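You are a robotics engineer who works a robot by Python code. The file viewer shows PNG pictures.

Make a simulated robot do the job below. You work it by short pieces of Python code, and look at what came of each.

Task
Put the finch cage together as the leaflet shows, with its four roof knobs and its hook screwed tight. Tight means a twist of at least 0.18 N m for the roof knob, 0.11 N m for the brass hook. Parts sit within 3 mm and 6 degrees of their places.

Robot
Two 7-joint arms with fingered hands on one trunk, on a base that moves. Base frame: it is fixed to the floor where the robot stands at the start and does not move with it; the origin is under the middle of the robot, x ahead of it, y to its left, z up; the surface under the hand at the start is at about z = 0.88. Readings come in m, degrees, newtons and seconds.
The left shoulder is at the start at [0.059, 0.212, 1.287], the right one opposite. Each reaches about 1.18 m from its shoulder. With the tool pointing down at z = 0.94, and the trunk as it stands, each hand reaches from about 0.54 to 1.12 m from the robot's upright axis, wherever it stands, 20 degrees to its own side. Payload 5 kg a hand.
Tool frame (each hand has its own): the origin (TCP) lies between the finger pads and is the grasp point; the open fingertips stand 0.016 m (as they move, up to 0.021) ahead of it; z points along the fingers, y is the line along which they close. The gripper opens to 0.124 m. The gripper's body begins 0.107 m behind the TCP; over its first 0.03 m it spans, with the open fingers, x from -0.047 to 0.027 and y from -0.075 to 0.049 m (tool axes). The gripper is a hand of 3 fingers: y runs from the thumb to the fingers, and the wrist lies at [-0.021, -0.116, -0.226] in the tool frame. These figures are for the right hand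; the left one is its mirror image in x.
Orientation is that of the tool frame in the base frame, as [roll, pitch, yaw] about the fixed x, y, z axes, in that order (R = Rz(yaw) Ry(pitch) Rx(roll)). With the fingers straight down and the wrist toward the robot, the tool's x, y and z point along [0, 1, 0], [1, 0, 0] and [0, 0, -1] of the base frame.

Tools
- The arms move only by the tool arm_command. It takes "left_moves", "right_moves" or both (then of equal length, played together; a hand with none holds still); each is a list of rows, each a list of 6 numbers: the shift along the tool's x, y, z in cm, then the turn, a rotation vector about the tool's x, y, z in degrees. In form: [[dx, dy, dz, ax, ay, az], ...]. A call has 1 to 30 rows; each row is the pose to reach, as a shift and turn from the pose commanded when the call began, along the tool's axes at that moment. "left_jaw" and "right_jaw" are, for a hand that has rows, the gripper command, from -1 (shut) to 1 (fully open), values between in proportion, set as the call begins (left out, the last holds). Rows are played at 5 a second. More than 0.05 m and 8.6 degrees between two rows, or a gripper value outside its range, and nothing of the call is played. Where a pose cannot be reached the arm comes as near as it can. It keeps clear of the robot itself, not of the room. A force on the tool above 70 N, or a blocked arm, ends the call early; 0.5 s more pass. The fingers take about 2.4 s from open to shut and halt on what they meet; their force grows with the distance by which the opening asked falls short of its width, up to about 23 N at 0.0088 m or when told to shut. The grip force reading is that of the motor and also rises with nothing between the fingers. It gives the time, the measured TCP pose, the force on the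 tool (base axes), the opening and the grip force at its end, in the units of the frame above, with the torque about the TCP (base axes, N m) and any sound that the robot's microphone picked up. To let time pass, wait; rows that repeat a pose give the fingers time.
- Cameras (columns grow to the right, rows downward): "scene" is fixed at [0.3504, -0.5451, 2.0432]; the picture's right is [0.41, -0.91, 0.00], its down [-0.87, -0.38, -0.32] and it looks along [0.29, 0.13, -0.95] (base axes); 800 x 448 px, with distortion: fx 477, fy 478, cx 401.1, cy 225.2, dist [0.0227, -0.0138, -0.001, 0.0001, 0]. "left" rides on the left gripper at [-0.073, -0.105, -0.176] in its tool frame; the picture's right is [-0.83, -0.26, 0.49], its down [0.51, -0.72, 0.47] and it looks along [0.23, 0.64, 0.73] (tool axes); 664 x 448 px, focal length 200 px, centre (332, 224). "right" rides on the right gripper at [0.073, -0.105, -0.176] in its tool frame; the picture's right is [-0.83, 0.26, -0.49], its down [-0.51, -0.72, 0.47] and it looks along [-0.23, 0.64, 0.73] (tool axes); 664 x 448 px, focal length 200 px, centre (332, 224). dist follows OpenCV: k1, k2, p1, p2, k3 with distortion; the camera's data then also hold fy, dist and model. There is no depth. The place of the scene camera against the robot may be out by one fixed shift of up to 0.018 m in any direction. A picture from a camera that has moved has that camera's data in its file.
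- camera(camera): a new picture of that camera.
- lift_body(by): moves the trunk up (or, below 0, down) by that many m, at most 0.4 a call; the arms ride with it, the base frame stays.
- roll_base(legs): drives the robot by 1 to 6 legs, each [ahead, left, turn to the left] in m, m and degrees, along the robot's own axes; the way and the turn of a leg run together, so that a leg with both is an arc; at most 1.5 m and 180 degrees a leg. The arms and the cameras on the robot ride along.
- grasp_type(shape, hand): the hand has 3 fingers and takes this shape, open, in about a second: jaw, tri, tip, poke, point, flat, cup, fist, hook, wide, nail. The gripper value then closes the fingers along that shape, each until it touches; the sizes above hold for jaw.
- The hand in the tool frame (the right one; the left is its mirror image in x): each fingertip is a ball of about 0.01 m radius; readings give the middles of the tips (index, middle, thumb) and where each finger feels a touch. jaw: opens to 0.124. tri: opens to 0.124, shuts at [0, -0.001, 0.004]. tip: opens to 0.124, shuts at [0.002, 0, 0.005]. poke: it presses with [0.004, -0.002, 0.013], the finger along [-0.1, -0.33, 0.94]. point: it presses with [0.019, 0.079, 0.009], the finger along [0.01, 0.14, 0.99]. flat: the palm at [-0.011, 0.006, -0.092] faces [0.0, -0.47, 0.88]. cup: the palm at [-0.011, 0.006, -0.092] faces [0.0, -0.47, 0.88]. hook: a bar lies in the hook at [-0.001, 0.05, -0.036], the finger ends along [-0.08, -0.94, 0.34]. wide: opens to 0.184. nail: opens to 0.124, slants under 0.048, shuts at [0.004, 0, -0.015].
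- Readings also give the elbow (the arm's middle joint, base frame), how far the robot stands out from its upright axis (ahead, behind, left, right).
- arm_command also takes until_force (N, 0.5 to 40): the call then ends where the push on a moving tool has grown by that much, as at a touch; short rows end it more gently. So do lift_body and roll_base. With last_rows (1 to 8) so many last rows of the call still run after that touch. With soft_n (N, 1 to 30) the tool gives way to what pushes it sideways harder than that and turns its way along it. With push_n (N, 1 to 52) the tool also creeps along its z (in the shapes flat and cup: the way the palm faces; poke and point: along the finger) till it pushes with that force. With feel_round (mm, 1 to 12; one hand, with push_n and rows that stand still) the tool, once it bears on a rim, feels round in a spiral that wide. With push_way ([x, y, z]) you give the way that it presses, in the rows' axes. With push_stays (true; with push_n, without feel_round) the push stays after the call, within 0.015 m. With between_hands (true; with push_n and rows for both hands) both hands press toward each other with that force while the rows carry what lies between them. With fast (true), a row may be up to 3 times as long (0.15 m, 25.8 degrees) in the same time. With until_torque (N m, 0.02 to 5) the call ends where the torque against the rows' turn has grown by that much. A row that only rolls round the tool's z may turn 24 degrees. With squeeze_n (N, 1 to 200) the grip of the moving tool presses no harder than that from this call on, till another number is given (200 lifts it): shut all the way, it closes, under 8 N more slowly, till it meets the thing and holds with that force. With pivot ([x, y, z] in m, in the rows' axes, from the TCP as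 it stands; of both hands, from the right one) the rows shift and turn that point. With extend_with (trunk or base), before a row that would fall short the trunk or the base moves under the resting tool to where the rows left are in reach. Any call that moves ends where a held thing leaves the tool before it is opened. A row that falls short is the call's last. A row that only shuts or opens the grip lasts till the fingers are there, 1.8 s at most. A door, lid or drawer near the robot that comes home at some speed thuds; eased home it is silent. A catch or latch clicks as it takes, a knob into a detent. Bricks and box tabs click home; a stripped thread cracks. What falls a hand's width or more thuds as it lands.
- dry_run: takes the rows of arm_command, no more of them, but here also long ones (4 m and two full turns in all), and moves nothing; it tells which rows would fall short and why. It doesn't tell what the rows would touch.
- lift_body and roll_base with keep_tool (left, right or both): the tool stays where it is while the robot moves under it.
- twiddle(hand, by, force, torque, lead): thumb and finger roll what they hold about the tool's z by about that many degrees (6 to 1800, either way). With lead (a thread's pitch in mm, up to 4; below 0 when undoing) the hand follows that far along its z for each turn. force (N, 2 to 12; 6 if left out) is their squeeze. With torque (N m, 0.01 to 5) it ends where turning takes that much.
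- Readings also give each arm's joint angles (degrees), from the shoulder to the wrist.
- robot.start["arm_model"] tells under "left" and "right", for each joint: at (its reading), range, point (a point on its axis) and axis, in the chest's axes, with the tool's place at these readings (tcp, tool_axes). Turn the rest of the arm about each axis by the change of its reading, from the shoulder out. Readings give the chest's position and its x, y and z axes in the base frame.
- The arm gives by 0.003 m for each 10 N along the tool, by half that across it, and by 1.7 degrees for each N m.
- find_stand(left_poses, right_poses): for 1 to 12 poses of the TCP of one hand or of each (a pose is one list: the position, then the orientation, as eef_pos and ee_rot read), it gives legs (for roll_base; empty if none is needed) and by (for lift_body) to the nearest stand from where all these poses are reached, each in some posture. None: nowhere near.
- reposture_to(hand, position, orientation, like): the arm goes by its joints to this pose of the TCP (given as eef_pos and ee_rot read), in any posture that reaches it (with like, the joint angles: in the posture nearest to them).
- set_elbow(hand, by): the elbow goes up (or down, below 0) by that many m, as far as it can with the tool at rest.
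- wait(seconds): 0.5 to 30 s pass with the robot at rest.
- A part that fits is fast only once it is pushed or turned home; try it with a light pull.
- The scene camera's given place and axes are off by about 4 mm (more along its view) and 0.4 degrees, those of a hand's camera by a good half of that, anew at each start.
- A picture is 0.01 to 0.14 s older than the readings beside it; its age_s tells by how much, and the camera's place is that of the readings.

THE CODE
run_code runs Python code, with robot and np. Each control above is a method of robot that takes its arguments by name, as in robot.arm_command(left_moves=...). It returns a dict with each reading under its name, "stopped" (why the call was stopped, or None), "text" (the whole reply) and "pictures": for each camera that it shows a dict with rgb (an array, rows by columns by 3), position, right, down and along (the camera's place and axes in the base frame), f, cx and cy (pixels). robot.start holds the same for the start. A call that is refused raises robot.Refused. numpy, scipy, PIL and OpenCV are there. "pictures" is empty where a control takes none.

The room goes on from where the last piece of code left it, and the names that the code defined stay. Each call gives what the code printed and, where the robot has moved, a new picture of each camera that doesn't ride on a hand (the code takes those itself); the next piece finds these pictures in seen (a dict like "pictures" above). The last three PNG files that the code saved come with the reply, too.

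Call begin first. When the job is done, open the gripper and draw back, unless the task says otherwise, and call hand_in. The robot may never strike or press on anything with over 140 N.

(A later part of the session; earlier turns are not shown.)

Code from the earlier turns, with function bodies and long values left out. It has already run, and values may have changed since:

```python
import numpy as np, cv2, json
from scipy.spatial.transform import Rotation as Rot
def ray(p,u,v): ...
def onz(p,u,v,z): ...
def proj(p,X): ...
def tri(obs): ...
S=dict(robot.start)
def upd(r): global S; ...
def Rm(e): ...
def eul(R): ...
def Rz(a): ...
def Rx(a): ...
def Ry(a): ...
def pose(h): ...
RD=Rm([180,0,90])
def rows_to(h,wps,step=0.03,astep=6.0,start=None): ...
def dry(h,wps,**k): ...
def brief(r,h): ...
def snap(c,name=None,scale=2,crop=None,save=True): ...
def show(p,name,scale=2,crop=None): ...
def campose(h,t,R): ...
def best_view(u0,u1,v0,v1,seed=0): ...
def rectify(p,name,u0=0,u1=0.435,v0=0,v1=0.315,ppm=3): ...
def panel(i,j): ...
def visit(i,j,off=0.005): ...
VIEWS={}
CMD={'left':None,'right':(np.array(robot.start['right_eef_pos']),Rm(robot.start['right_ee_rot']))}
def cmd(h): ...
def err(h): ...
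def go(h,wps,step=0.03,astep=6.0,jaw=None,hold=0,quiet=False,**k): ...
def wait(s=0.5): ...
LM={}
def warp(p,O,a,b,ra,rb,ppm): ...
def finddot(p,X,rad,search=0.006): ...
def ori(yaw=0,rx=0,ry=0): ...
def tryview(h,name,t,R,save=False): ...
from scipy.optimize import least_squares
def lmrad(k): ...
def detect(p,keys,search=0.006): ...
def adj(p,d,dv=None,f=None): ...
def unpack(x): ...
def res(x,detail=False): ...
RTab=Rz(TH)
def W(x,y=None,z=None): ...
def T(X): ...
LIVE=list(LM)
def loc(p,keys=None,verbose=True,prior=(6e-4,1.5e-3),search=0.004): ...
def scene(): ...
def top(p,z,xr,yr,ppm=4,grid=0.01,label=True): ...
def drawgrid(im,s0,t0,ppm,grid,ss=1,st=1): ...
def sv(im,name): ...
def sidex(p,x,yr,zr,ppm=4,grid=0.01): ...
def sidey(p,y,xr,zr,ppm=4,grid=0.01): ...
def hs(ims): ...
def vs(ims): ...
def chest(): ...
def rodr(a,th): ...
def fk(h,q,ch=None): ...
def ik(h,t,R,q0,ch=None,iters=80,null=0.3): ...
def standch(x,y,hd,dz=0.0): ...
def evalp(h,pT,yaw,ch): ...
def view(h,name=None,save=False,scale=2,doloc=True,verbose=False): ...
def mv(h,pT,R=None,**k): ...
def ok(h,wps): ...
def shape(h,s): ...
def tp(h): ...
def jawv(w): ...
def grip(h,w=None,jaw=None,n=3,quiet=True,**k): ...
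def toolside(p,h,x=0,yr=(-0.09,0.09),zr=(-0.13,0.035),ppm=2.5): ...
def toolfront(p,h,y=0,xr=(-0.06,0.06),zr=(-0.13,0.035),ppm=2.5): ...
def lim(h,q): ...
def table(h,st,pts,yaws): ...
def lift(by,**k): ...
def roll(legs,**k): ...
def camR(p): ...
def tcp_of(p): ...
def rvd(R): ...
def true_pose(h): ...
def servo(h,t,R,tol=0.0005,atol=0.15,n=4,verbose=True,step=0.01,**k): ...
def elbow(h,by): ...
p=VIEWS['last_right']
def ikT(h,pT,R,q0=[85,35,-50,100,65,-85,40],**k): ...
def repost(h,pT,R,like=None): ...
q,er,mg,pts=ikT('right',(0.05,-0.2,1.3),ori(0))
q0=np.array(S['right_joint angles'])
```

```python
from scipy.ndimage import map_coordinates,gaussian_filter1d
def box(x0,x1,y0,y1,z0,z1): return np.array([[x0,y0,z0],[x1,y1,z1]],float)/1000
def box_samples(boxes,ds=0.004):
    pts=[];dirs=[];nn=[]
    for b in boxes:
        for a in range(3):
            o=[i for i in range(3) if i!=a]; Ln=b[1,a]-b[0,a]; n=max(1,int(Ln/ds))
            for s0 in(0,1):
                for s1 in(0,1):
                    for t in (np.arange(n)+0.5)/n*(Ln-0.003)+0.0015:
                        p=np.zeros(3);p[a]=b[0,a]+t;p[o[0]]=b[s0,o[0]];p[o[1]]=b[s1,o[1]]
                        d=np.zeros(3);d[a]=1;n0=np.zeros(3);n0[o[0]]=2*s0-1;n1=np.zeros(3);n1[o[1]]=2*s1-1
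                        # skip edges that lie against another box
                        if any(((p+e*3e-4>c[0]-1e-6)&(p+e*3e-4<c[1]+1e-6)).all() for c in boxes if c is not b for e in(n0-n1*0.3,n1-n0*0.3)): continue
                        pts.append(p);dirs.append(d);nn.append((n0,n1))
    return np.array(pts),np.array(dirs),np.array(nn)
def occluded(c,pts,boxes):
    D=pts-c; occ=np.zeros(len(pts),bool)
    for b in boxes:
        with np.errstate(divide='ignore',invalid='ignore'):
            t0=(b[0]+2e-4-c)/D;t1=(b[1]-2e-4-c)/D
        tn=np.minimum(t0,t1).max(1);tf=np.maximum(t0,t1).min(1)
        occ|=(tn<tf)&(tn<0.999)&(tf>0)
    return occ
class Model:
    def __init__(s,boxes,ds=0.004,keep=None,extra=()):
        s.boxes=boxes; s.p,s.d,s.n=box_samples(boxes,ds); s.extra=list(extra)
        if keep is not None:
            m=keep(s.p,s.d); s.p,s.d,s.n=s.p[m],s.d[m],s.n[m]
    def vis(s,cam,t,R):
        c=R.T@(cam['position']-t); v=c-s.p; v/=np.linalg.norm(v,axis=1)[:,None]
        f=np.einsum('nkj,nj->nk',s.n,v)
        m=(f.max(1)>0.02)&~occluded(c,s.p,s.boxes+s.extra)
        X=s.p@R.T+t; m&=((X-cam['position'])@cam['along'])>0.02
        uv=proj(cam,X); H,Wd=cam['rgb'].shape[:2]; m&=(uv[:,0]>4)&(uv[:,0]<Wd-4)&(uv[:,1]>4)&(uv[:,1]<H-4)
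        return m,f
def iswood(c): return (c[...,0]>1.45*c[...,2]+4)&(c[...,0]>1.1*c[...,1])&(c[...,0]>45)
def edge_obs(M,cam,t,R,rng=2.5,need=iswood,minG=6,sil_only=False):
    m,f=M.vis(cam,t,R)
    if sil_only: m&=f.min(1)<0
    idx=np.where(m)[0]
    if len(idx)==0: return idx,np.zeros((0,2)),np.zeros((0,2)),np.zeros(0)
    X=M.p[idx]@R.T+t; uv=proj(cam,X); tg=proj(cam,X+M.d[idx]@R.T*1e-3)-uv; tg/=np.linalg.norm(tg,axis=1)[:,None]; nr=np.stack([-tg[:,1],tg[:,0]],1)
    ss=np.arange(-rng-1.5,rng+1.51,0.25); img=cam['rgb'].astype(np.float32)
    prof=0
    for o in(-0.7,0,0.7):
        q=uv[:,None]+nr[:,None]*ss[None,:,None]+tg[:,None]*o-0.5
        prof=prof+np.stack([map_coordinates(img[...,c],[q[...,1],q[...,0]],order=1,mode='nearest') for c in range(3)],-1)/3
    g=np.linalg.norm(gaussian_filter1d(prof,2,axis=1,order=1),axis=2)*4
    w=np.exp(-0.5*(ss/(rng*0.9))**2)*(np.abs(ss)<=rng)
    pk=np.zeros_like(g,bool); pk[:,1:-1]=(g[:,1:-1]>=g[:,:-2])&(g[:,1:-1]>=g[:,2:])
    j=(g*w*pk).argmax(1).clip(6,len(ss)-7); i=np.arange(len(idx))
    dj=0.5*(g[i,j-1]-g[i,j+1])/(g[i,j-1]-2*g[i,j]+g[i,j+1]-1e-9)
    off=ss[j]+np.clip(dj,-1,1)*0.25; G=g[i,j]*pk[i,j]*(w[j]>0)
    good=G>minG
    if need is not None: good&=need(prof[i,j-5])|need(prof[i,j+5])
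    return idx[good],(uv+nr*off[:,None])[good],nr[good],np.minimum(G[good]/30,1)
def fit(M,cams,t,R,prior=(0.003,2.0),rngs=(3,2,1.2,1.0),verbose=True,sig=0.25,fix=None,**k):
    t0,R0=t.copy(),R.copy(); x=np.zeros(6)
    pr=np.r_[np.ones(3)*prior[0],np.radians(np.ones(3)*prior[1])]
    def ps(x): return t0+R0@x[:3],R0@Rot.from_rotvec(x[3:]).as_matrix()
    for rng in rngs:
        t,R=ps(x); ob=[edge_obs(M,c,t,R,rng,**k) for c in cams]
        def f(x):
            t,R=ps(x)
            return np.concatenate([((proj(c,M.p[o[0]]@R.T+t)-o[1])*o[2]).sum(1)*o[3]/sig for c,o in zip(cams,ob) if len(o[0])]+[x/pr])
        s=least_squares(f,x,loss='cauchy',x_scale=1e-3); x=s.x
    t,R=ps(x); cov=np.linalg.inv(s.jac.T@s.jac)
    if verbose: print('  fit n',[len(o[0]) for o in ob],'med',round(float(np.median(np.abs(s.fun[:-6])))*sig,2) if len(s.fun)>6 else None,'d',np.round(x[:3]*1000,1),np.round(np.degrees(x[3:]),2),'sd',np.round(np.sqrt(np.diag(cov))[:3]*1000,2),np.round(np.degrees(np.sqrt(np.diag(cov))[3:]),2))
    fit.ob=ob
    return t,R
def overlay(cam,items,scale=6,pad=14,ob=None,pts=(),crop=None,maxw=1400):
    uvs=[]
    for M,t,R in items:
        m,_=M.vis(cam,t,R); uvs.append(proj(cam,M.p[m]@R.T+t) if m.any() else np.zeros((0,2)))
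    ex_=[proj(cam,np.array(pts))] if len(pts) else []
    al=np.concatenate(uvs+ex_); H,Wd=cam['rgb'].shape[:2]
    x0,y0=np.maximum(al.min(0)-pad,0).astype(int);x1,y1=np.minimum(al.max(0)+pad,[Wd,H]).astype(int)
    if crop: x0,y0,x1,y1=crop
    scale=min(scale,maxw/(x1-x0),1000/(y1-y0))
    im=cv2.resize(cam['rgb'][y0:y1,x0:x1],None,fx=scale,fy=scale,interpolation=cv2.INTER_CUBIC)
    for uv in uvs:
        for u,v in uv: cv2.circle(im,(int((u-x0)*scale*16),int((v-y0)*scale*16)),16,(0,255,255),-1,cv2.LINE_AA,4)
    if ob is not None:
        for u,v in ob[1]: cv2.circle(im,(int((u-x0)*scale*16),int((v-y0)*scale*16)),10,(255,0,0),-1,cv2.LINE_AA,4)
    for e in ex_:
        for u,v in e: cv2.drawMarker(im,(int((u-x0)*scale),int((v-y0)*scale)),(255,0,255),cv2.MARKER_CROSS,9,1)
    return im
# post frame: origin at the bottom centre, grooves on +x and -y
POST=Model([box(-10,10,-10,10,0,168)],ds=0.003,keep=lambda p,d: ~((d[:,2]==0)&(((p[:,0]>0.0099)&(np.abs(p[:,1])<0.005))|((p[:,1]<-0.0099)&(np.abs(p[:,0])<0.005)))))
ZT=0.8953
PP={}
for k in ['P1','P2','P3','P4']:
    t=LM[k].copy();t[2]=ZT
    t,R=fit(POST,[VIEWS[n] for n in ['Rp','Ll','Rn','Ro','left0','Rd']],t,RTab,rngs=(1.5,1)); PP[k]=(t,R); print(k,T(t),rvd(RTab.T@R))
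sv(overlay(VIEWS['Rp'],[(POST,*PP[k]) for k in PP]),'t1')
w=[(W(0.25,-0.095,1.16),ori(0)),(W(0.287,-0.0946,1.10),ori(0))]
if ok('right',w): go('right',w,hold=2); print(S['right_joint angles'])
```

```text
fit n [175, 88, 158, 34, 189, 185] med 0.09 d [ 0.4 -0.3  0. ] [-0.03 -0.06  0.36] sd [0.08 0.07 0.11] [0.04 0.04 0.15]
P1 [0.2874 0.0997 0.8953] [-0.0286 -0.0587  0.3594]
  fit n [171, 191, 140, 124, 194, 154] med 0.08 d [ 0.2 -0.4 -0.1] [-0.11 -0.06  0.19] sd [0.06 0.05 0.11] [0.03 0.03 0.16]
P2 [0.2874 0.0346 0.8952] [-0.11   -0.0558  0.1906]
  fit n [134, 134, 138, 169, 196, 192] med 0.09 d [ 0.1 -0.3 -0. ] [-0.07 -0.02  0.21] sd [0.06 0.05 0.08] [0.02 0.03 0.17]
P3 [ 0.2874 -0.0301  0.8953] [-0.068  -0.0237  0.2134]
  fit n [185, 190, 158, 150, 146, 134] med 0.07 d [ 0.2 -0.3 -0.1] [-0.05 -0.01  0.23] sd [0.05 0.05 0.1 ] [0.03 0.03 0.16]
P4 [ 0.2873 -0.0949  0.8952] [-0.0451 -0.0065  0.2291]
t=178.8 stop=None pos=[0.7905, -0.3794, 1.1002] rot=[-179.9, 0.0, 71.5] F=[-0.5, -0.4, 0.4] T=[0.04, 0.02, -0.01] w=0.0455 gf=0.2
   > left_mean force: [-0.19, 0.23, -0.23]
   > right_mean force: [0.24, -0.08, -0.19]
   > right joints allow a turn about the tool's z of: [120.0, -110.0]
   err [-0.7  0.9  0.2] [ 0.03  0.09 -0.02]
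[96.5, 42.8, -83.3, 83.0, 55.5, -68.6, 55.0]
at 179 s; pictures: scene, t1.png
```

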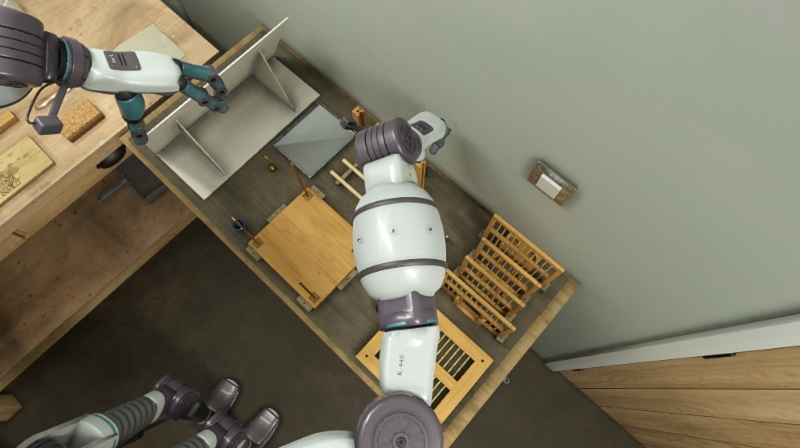

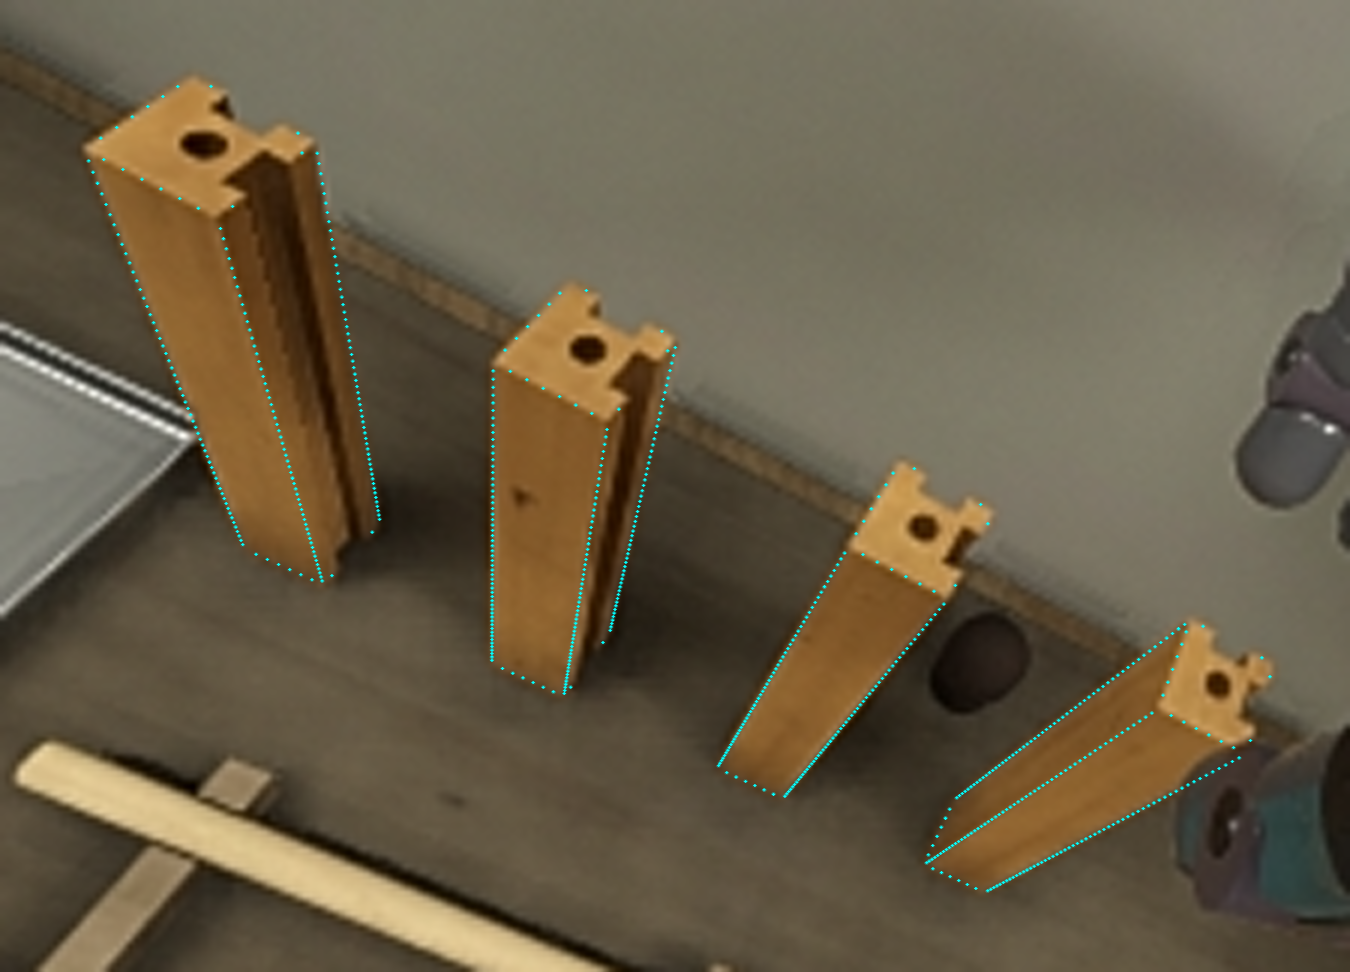

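```python
tg=W(0.2880,-0.0948,1.048)
go('right',[(tg,ori(0))],step=0.01,hold=2,quiet=True)
servo('right',tg,ori(0),n=2)
grip('right',0.028); print(S['right_fingertips'])
p=view('right'); sv(overlay(p,[(POST,*PP['P4'])],pad=30),'t1')
LIVE.remove('P4')
r=grip('right',jaw=-1,n=6,quiet=False); print(S['right_fingertips'])
p=view('right',verbose=True); t,R=fit(POST,[p],*PP['P4']); print(T(t),rvd(RTab.T@R)); sv(overlay(p,[(POST,t,R)],pad=30,ob=fit.ob[0]),'t2')
```

```text
servo 0 3 [ 1.1  0.2 -0.7] [-0.02 -0.09  0.02]
  servo 1 3 [ 0.2 -0.4 -0.5] [-0.01 -0.13  0.05]
  servo 2 3 [ 0.2 -0.4  0.7] [-0.09 -0.1  -0.  ]
[[0.0123, 0.0236, 0.0051], [-0.0119, 0.0244, 0.0052], [0.0, -0.0252, 0.0032]]
t=188.7 stop=None pos=[0.793, -0.3802, 1.0468] rot=[180.0, 0.1, 71.5] F=[0.1, 0.3, -0.7] T=[-0.05, -0.01, -0.01] w=0.0153 gf=17.2
   > left_mean force: [0.16, 0.0, -0.09]
   > right_mean force: [0.08, 0.08, 0.06]
   > right_touch: [[0.0033, 0.0067, 0.0037], [-0.0103, 0.011, 0.0039], [-0.0023, -0.0082, 0.0021]]
   > right joints allow a turn about the tool's z of: [120.0, -110.0]
[[0.0105, 0.0113, 0.0031], [-0.0121, 0.0153, 0.0048], [0.0017, -0.0136, 0.002]]
loc 3 of 3 [ 0.1 -0.4 -0.4] [-0.04  0.01  0.03] rms 0.06
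  fit n [112] med 0.05 d [ 1.4 -1.4 -6.9] [  0.42  -0.39 -35.15] sd [0.46 0.37 1.38] [0.11 0.32 1.13]
[ 0.2887 -0.0962  0.8883] [  0.3753  -0.4107 -34.9244]
at 189 s; pictures: scene, t1.png, t2.png
```

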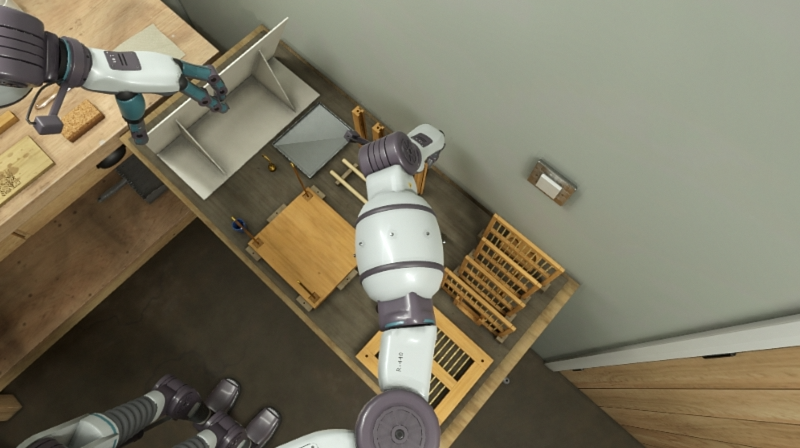

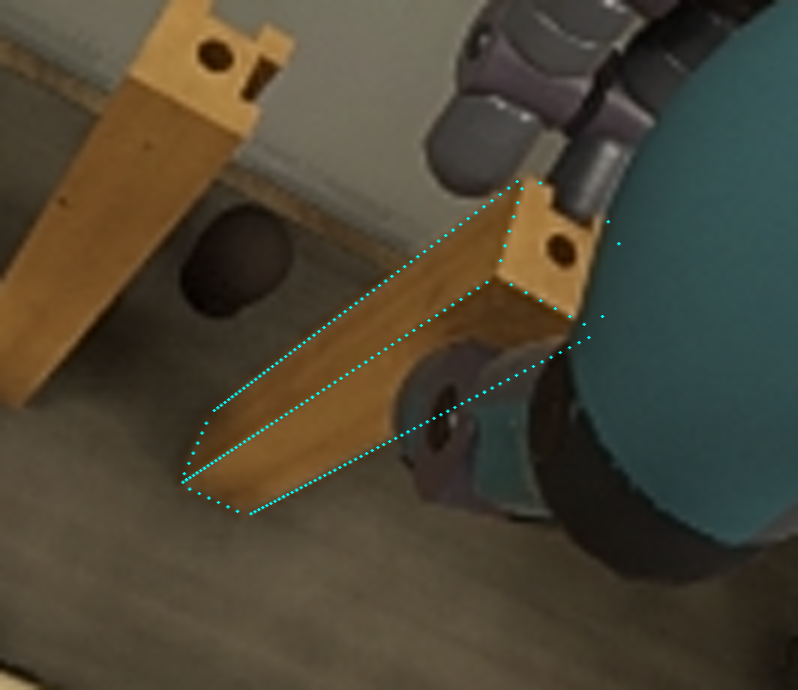

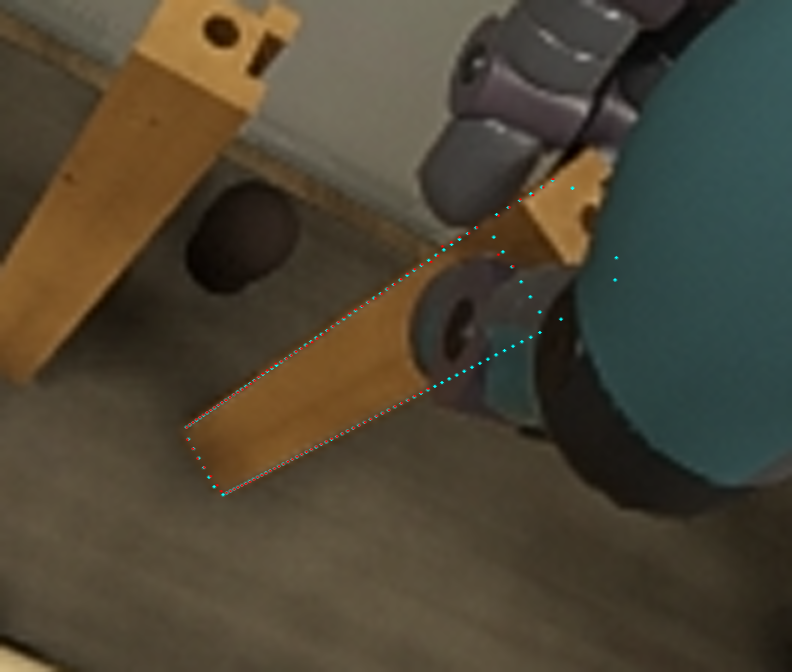

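```python
t,R=fit(POST,[p],W(0.286,-0.097,ZT),RTab@Rz(-35),prior=(0.002,1.5)); print(T(t),rvd(RTab.T@R)); sv(overlay(p,[(POST,t,R)],pad=30,ob=fit.ob[0]),'t1')
def tohand(p,t,R):
    th,Rh=tcp_of(p); return Rh.T@(t-th),Rh.T@R
def fromhand(th,Rh,G): return th+Rh@G[0],Rh@G[1]
G=tohand(p,t,R); print(G[0],rvd(RD@G[1]))
tc,Rc=cmd('right'); go('right',[(tc+[0,0,0.02],Rc)],step=0.005,hold=3)
p=view('right',verbose=True); t,R=fit(POST,[p],*fromhand(*tcp_of(p),G),prior=(0.002,1.5)); print(T(t),rvd(RTab.T@R)); sv(overlay(p,[(POST,t,R)],pad=30,ob=fit.ob[0]),'t2')
G=tohand(p,t,R); print(G[0],rvd(RD@G[1]))
```

```text
fit n [109] med 0.05 d [ 0.9  2.2 -4.3] [0.47 0.27 0.17] sd [0.93 0.19 2.78] [0.06 0.67 0.93]
[ 0.288  -0.0958  0.891 ] [  0.5372   0.1192 -34.8302]
[-0.0015  0.0003  0.1562] [  0.4882   0.0401 -34.8348]
t=192.5 stop=None pos=[0.7937, -0.3806, 1.0684] rot=[180.0, 0.1, 71.5] F=[0.1, -0.2, -0.8] T=[-0.01, -0.03, -0.01] w=0.0111 gf=22.9
   > left_mean force: [0.13, 0.06, -0.29]
   > right_mean force: [0.0, -0.21, -0.45]
   > right_touch: [[0.0048, 0.0048, 0.0032], [-0.0102, 0.0111, 0.0051], [-0.0027, -0.0064, 0.0027]]
   > right joints allow a turn about the tool's z of: [120.0, -110.0]
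   err [0.4 0.8 1.6] [ 0.    0.23 -0.09]
loc 4 of 4 [-1.1 -0.2  0.4] [ 0.01 -0.06 -0.01] rms 0.08
  fit n [136] med 0.04 d [-0.  -0.3 -5.7] [0.51 1.55 1.02] sd [0.49 0.1  1.26] [0.05 0.29 0.31]
[ 0.2885 -0.0968  0.9054] [  1.4017   1.4682 -33.8517]
[-0.0017  0.0001  0.162 ] [  1.4541   1.3816 -33.8072]
at 193 s; pictures: scene, t1.png, t2.png
```

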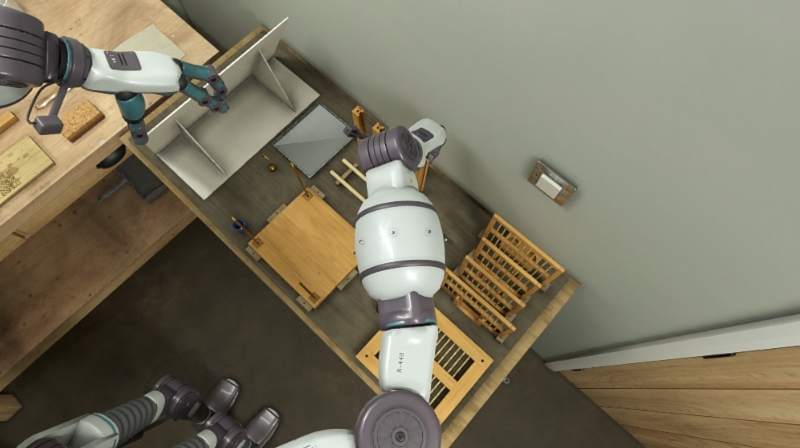

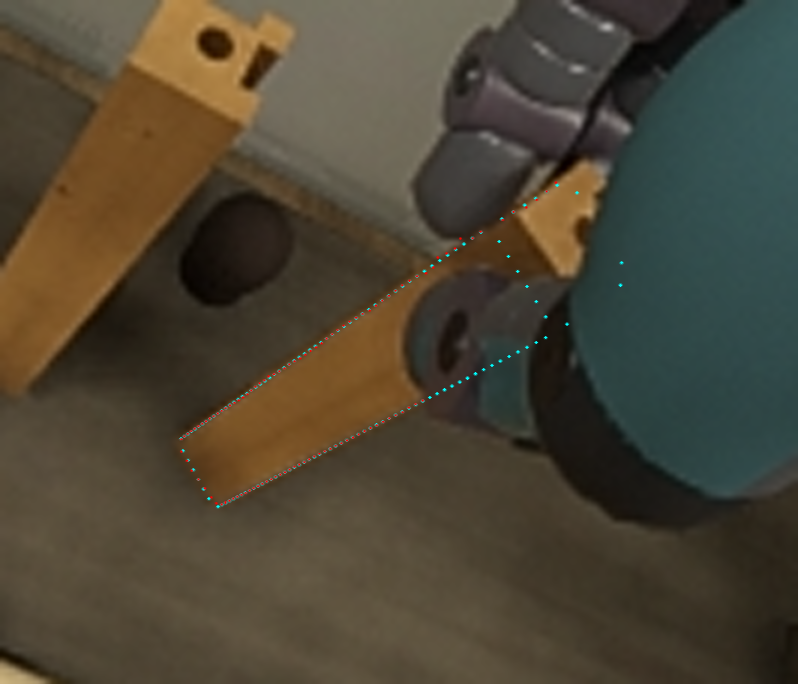

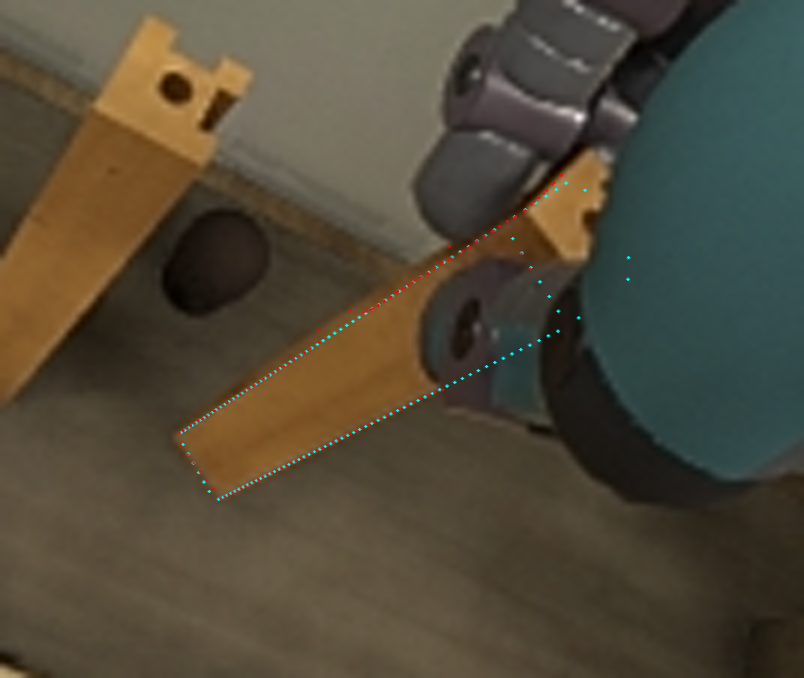

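```python
w=[(W(0.26,-0.1,1.12),ori(0)),(W(0.22,-0.1,1.29),ori(0)),(W(0.1,-0.03,1.3),ori(20))]
if ok('right',w): go('right',w,step=0.02,hold=2)
w=[(W(0.1,0.22,1.22),ori(-25))]
if ok('left',w): go('left',w,hold=2)
print(T(S['left_elbow']),S['right_fingertips'])
pl=view('left',verbose=True,save=True);pr=view('right',verbose=True)
t,R=fromhand(*tcp_of(pr),G)
sv(hs([overlay(pl,[(POST,t,R)],pad=20),overlay(pr,[(POST,t,R)],pad=20)]),'t1')
```

```text
t=199.7 stop=None pos=[0.6351, -0.2616, 1.3002] rot=[-180.0, 0.1, 91.8] F=[0.2, 0.1, -1.1] T=[0.03, 0.01, 0.02] w=0.012 gf=23.2
   > left_mean force: [-0.02, -0.17, 0.09]
   > right_mean force: [-0.55, 0.5, -0.46]
   > right_touch: [[0.0034, 0.0038, 0.0031], [-0.0119, 0.0101, 0.0038], [-0.0026, -0.009, 0.0034]]
   > right joints allow a turn about the tool's z of: [150.0, -200.0]
   err [ 0.8 -1.8  0.2] [-0.1  -0.    0.28]
t=201.7 stop=None pos=[0.7139, -0.0238, 1.2213] rot=[-179.8, 0.2, 46.5] F=[0.0, 0.1, 0.7] T=[-0.01, -0.02, -0.02] w=0.1177 gf=0.1
   > left_mean force: [0.84, -0.23, -0.69]
   > right_mean force: [-0.29, -0.06, 0.07]
   > right_touch: [[0.004, 0.0046, 0.0027], [-0.0121, 0.0099, 0.004], [-0.0048, -0.0079, 0.003]]
   > left joints allow a turn about the tool's z of: [170.0, -170.0]
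   err [ 0.3 -1.1  1.3] [-0.01  0.28 -0.02]
[-0.2996  0.5478  1.2609] [[0.0108, 0.0078, 0.0029], [-0.0149, 0.0151, 0.0047], [-0.0001, -0.0157, 0.0025]]
loc 12 of 12 [-0.7 -0.6  0.4] [0.05 0.01 0.01] rms 0.06
loc 10 of 10 [ 0.3 -1.8 -0.8] [-0.01 -0.03  0.04] rms 0.08
at 203 s; pictures: scene, left.png, t1.png
```

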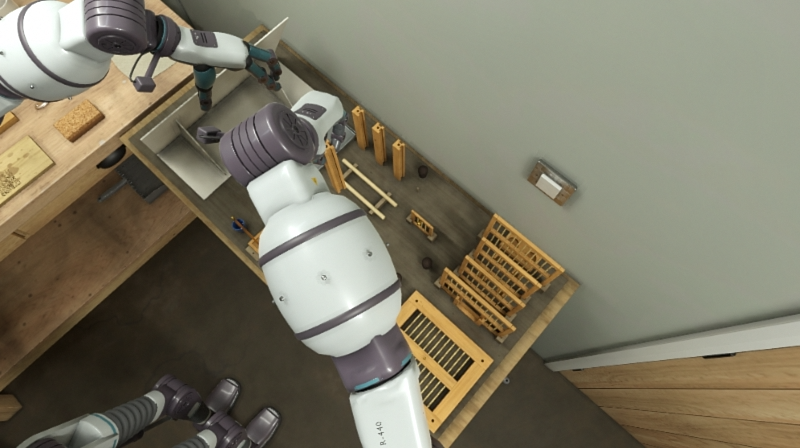

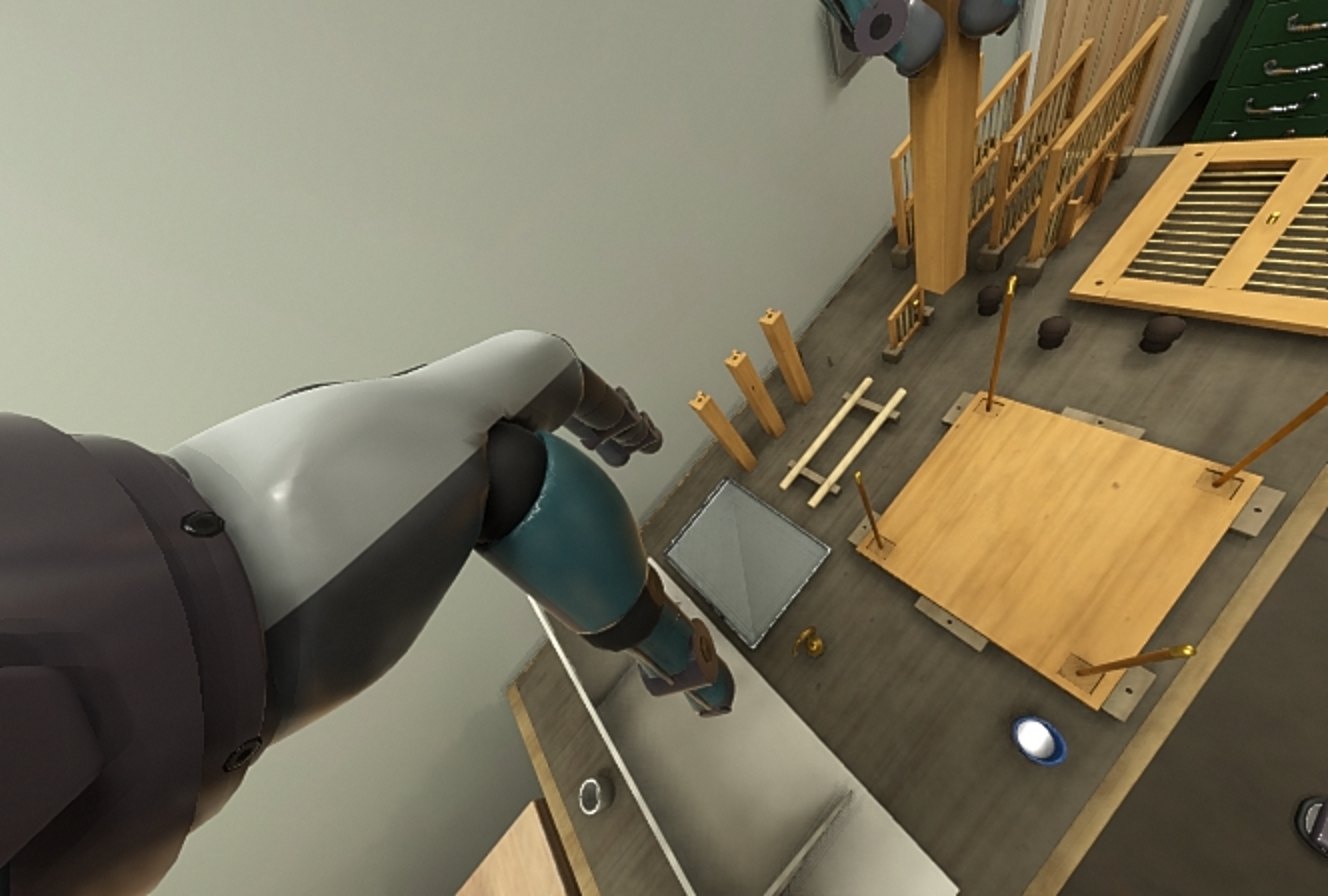

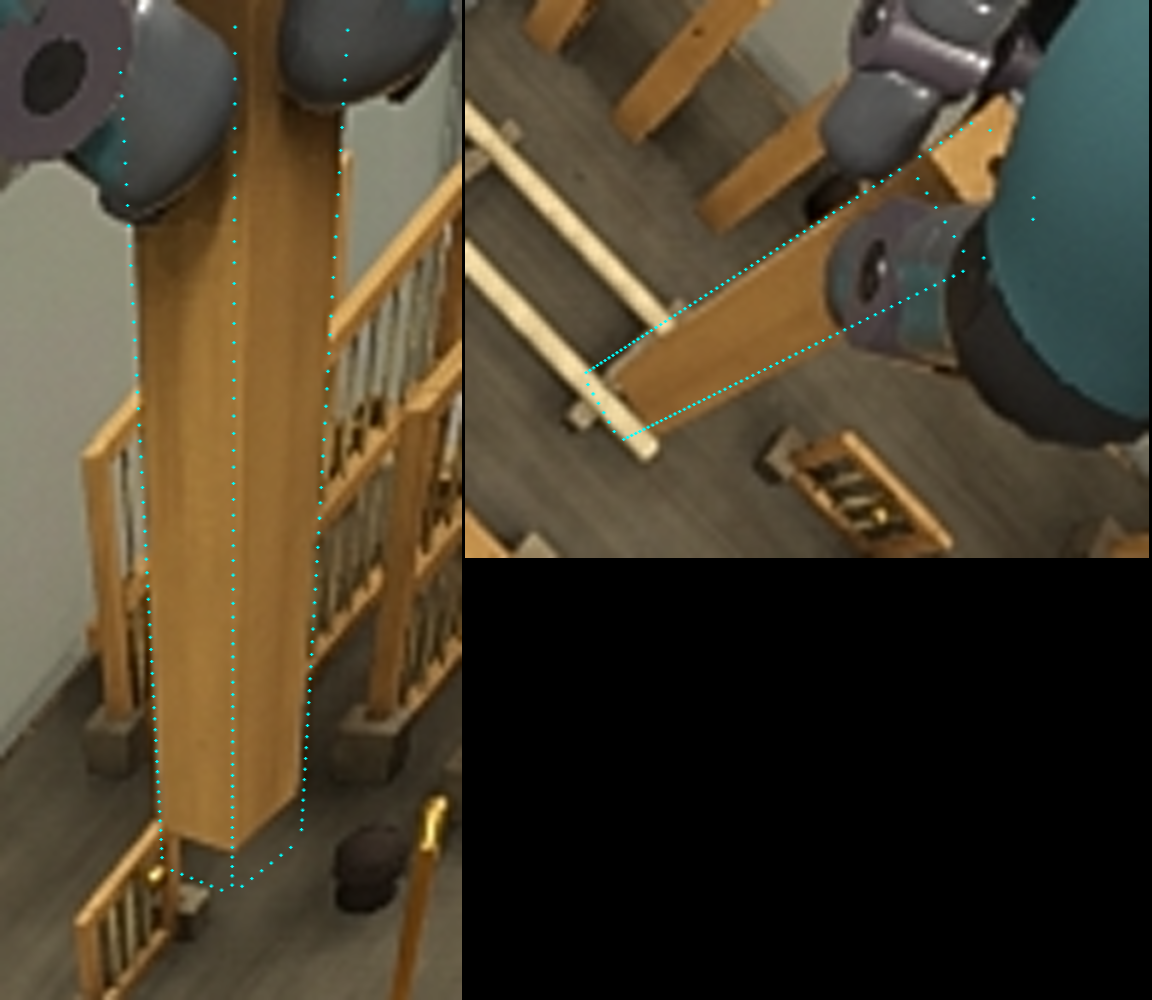

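```python
def score(M,cams,t,R,**k):
    s=0
    for c in cams:
        o=edge_obs(M,c,t,R,1.0,**k)
        if len(o[0]):
            d=((proj(c,M.p[o[0]]@R.T+t)-o[1])*o[2]).sum(1); s+=(o[3]*np.exp(-0.5*(d/0.3)**2)).sum()
    return s
def mfit(M,cams,t,R,sp=(0.002,0.002,0.003),sa=(1,1,3),n=12,prior=(0.005,4.0),**k):
    rng=np.random.default_rng(0); best=None
    for i in range(n):
        dt_=rng.normal(0,1,3)*sp*(i>0); da=rng.normal(0,1,3)*np.radians(sa)*(i>0)
        t1,R1=fit(M,cams,t+R@dt_,R@Rot.from_rotvec(da).as_matrix(),prior=prior,verbose=False,**k)
        s=score(M,cams,t1,R1,**{a:b for a,b in k.items() if a in('need','minG','sil_only')})
        if best is None or s>best[0]: best=(s,t1,R1)
    print('  score',round(best[0],1),end='')
    return fit(M,cams,best[1],best[2],prior=prior,rngs=(1.2,1.0),**k)
G=(G[0]*[1,1,0]+[0,0,0.152],G[1])
t,R=mfit(POST,[pl,pr],*fromhand(*tcp_of(pr),G)); G=tohand(pr,t,R); print(T(t),rvd(RTab.T@R),'G',G[0],rvd(RD@G[1]))
sv(hs([overlay(pl,[(POST,t,R)],pad=20,ob=fit.ob[0]),overlay(pr,[(POST,t,R)],pad=20,ob=fit.ob[1])]),'t1')
for i in range(2):
    wait(4); pl=view('left');pr=view('right')
    t,R=fit(POST,[pl,pr],*fromhand(*tcp_of(pr),G)); G=tohand(pr,t,R); print(T(t),rvd(RTab.T@R),'G',G[0],rvd(RD@G[1]),S['right_fingertips'])
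```

```text
score 153.8  fit n [149, 148] med 0.16 d [ 0. -0. -0.] [0.01 0.   0.05] sd [0.13 0.13 0.25] [0.07 0.08 0.26]
[ 0.1038 -0.0373  1.148 ] [-0.383   0.1045 -9.355 ] G [-0.0065  0.0014  0.1526] [ -0.2914   0.0649 -29.5399]
  fit n [153, 159] med 0.09 d [ 1.2  0.  -0.9] [ 0.13 -0.2   3.58] sd [0.11 0.08 0.23] [0.05 0.06 0.2 ]
[ 0.1049 -0.0375  1.1472] [-0.2658 -0.1057 -5.7748] G [-0.0071  0.0025  0.1535] [ -0.2125  -0.1552 -25.9642] [[0.0108, 0.0078, 0.0029], [-0.0126, 0.0147, 0.0037], [-0.0013, -0.0143, 0.0027]]
  fit n [155, 165] med 0.1 d [-0.3  0.1 -0.1] [-0.01  0.21 -0.56] sd [0.1  0.09 0.21] [0.05 0.06 0.21]
[ 0.1045 -0.0374  1.1471] [-0.2595  0.1023 -6.3353] G [-0.0068  0.0022  0.1536] [ -0.1706   0.0487 -26.5227] [[0.0108, 0.0078, 0.0029], [-0.0126, 0.0147, 0.0037], [0.0, -0.0151, 0.0029]]
at 214 s; pictures: scene, t1.png
```

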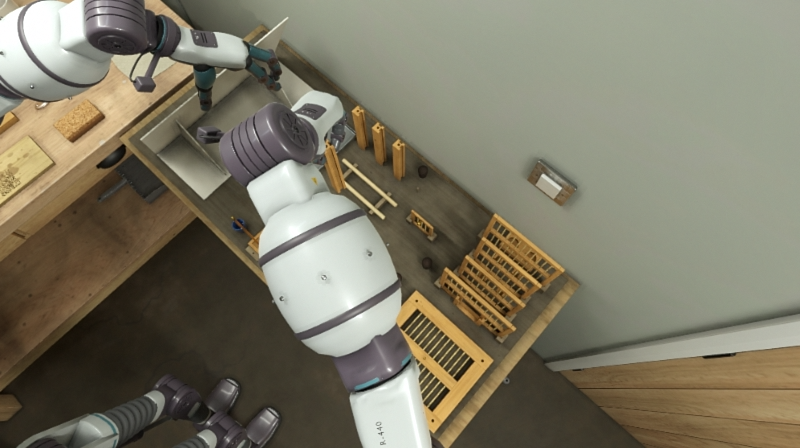

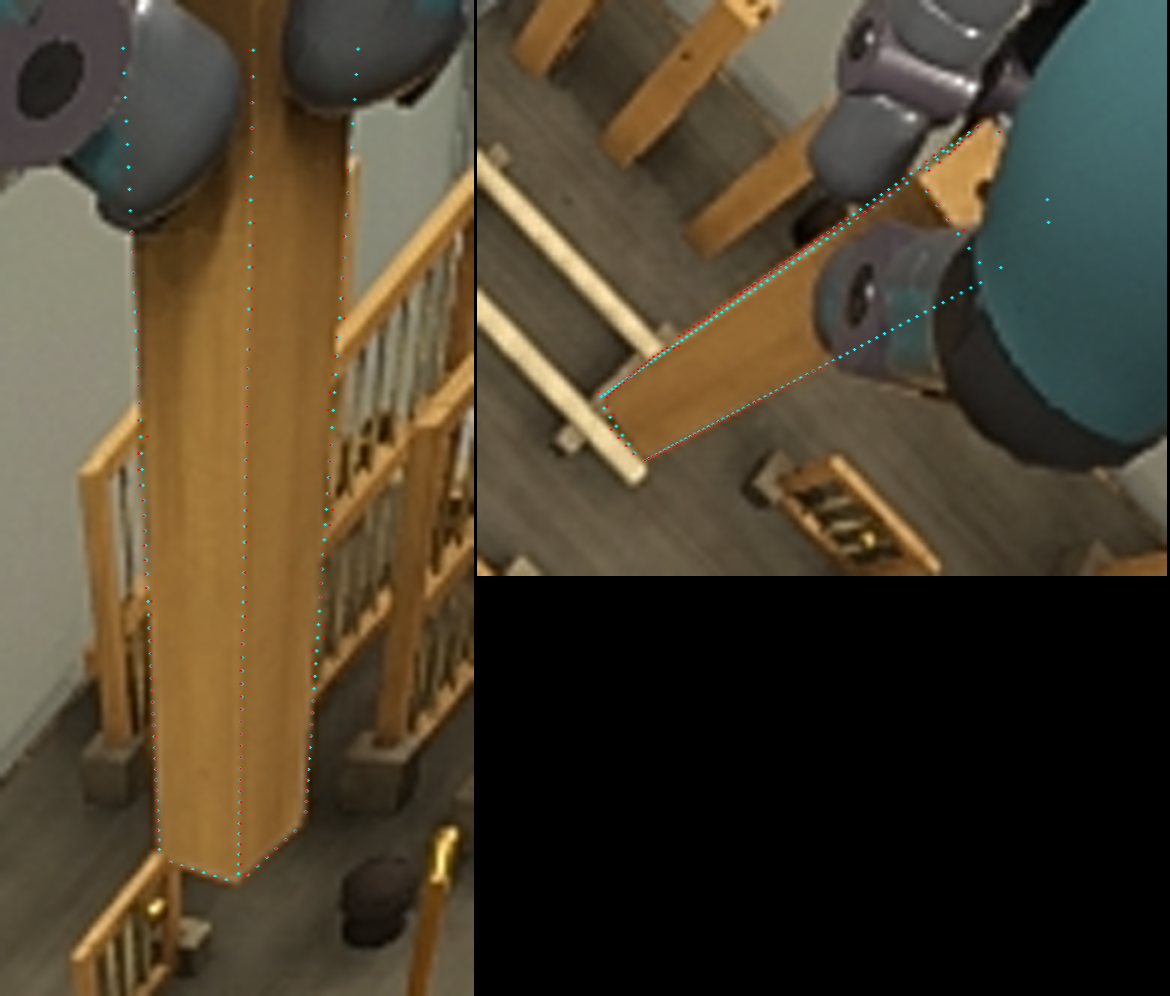

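```python
HELD={}
def see(h,M,cams=('left','right'),multi=False,img=None,verbose=True,**k):
    ps={c:view(c) for c in cams}
    if h not in ps: ps[h]=view(h)
    th,Rh=tcp_of(ps[h]); cl=[ps[c] for c in cams]
    t,R=(mfit if multi else fit)(M,cl,*fromhand(th,Rh,HELD[h]),**k) if verbose else fit(M,cl,*fromhand(th,Rh,HELD[h]),verbose=False,**k)
    HELD[h]=tohand(ps[h],t,R); see.ps=ps
    if verbose: print('  obj',T(t),np.round(rvd(RTab.T@R),2),'inhand',HELD[h][0],np.round(rvd(RD@HELD[h][1]),2),[p.get('nloc') for p in ps.values()])
    if img: sv(hs([overlay(c,[(M,t,R)],pad=20,ob=o,maxw=700) for c,o in zip(cl,fit.ob)]),img)
    return t,R
def hand_for(h,t,R):
    G=HELD[h]; Rh=R@G[1].T; return t-Rh@G[0],Rh
def correct(h,t,R,tt,Rt,**k):
    tc,Rc=cmd(h); dR=Rt@R.T
    return go(h,[(tt+dR@(tc-t),dR@Rc)],**{**dict(step=0.005,astep=2,hold=2,quiet=True),**k})
def align(h,M,tt,Rt,tol=0.0004,atol=0.3,ytol=0.8,n=4,img='t1',**k):
    for i in range(n+1):
        t,R=see(h,M,img=img,**k); e=T(tt)-T(t); ea=rvd(Rt@R.T)@RTab
        print('  align',i,np.round(e*1000,1),np.round(ea,2))
        if (np.linalg.norm(e[:2])<tol and abs(e[2])<0.002 and np.linalg.norm(ea[:2])<atol and abs(ea[2])<ytol) or i==n: break
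        correct(h,t,R,tt,Rt)
    return t,R
HELD['right']=G
w=[(W(0.03,0.33,1.25),ori(-30))]
if ok('left',w): go('left',w,hold=1,quiet=True)
tt,Rt=W(-0.085,0.1,1.108),RTab
th,Rh=hand_for('right',tt,Rt)
w=[(th+[0,0,0.025],Rh),(th,Rh)]
if ok('right',w):
    go('right',w,step=0.015,hold=2)
    print(T(S['left_elbow']),T(S['right_elbow']),S['right_joint angles'])
    t,R=align('right',POST,tt,Rt)
```

```text
t=222.3 stop=None pos=[0.4967, -0.0695, 1.2623] rot=[-179.8, -0.1, 98.1] F=[-0.1, 0.9, -1.1] T=[0.0, 0.01, -0.02] w=0.0105 gf=22.8
   > left_mean force: [0.01, -0.14, 0.34]
   > right_mean force: [0.37, 0.13, -0.61]
   > right_touch: [[0.0032, 0.0045, 0.0026], [-0.0113, 0.0097, 0.0041], [-0.004, -0.0087, 0.0028]]
   > right joints allow a turn about the tool's z of: [140.0, -230.0]
   err [-0.1  2.3  0.6] [-0.09  0.28  0.06]
[-0.3898  0.6217  1.2672] [-0.1288 -0.3946  1.4075] [109.5, 38.3, -77.7, 128.7, 69.0, -88.9, 72.8]
  fit n [138, 113] med 0.12 d [-0.3  0.1  1.5] [-0.16 -0.09 -1.36] sd [0.05 0.1  0.13] [0.06 0.03 0.22]
  obj [-0.0866  0.0999  1.1106] [-0.29  0.14 -1.37] inhand [-0.0066  0.0019  0.1521] [ -0.35  -0.01 -27.88] [12, 5]
  align 0 [ 1.6  0.1 -2.6] [ 0.29 -0.14  1.37]
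  fit n [111, 168] med 0.12 d [ 0.1 -0.2 -1.1] [ 0.07  0.04 -0.97] sd [0.08 0.1  0.21] [0.06 0.03 0.34]
  obj [-0.0837  0.0997  1.1059] [ 0.09 -0.22 -0.84] inhand [-0.0068  0.002   0.1532] [ -0.27   0.01 -28.86] [12, 6]
  align 1 [-1.3  0.3  2.1] [-0.09  0.22  0.84]
  fit n [109, 167] med 0.15 d [-0.5  0.2  0.3] [ 0.04 -0.04  0.42] sd [0.08 0.11 0.33] [0.06 0.03 0.38]
  obj [-0.0852  0.1001  1.1082] [ 0.1  -0.21  0.04] inhand [-0.0064  0.0016  0.1529] [ -0.24  -0.03 -28.43] [13, 6]
  align 2 [ 0.2 -0.1 -0.2] [-0.1   0.21 -0.04]
at 227 s; pictures: scene, t1.png
```

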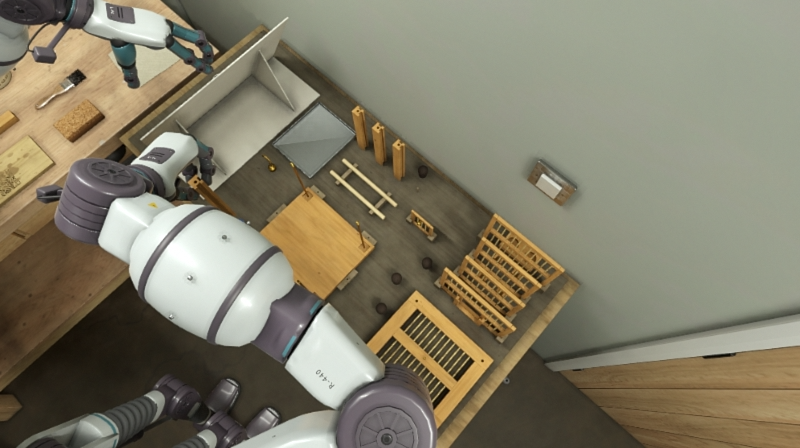

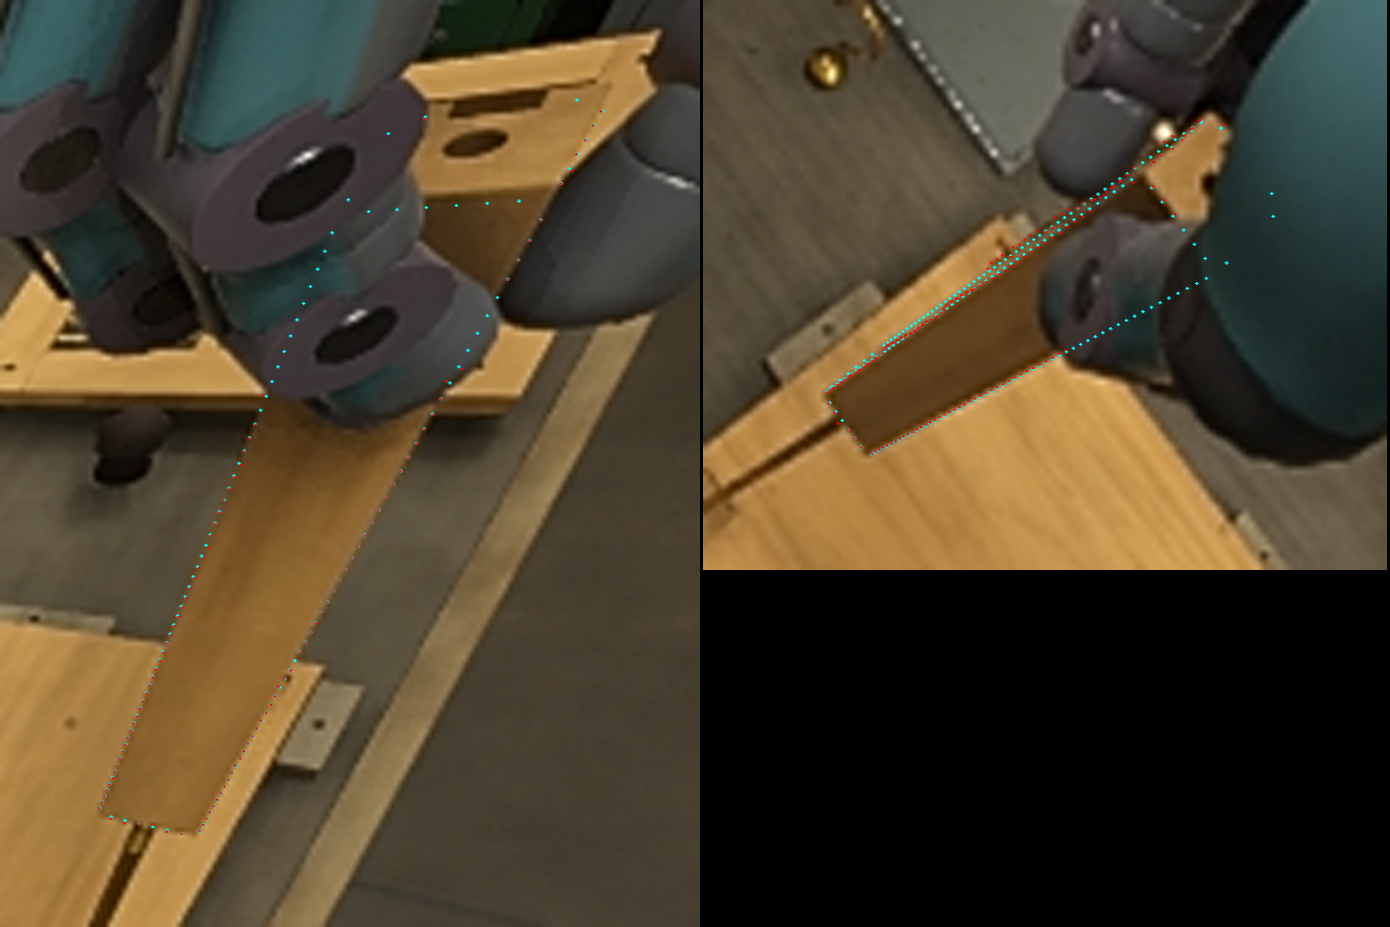

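```python
def rel(h,dT,step=0.003,**k):
    tc,Rc=cmd(h); return go(h,[(tc+RTab@np.array(dT,float),Rc)],step=step,**k)
def FT(h):
    f=S.get(h+'_mean force',S[h+'_wrist_force']); return np.round(np.array(f)@RTab,1)
r=rel('right',(0,0,-0.028),step=0.002,until_force=3,hold=2)
t,R=see('right',POST,img='t1')
```

```text
t=231.3 stop=stopped in row 9 (right hand): the force on the tool changed by as much as was asked; the commanded pose now lies on the row's line, as far along as the tool got pos=[0.4976, -0.0724, 1.248] rot=[179.7, -0.2, 100.1] F=[-0.5, 0.5, 0.6] T=[0.0, 0.02, -0.02] w=0.0114 gf=23.2
   > right_touch: [[0.0036, 0.0021, 0.0025], [-0.0107, 0.0107, 0.0035], [-0.0035, -0.0077, 0.0027]]
   > right joints allow a turn about the tool's z of: [140.0, -230.0]
   > stopped in row 9 (right hand): the force on the tool changed by as much as was asked; the commanded pose now lies on the row's line, as far along as the tool got
   err [ 0.5 -0.2 14.8] [-0.13 -0.23 -0.16]
  fit n [111, 159] med 0.08 d [1.  2.4 1.8] [ 1.08 -0.38  3.82] sd [0.07 0.08 0.13] [0.05 0.04 0.24]
  obj [-0.0833  0.1022  1.0974] [ 1.2  -0.54  3.89] inhand [-0.0047  0.0036  0.1511] [  0.73  -0.66 -24.61] [12, 6]
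at 232 s; pictures: scene, t1.png
```

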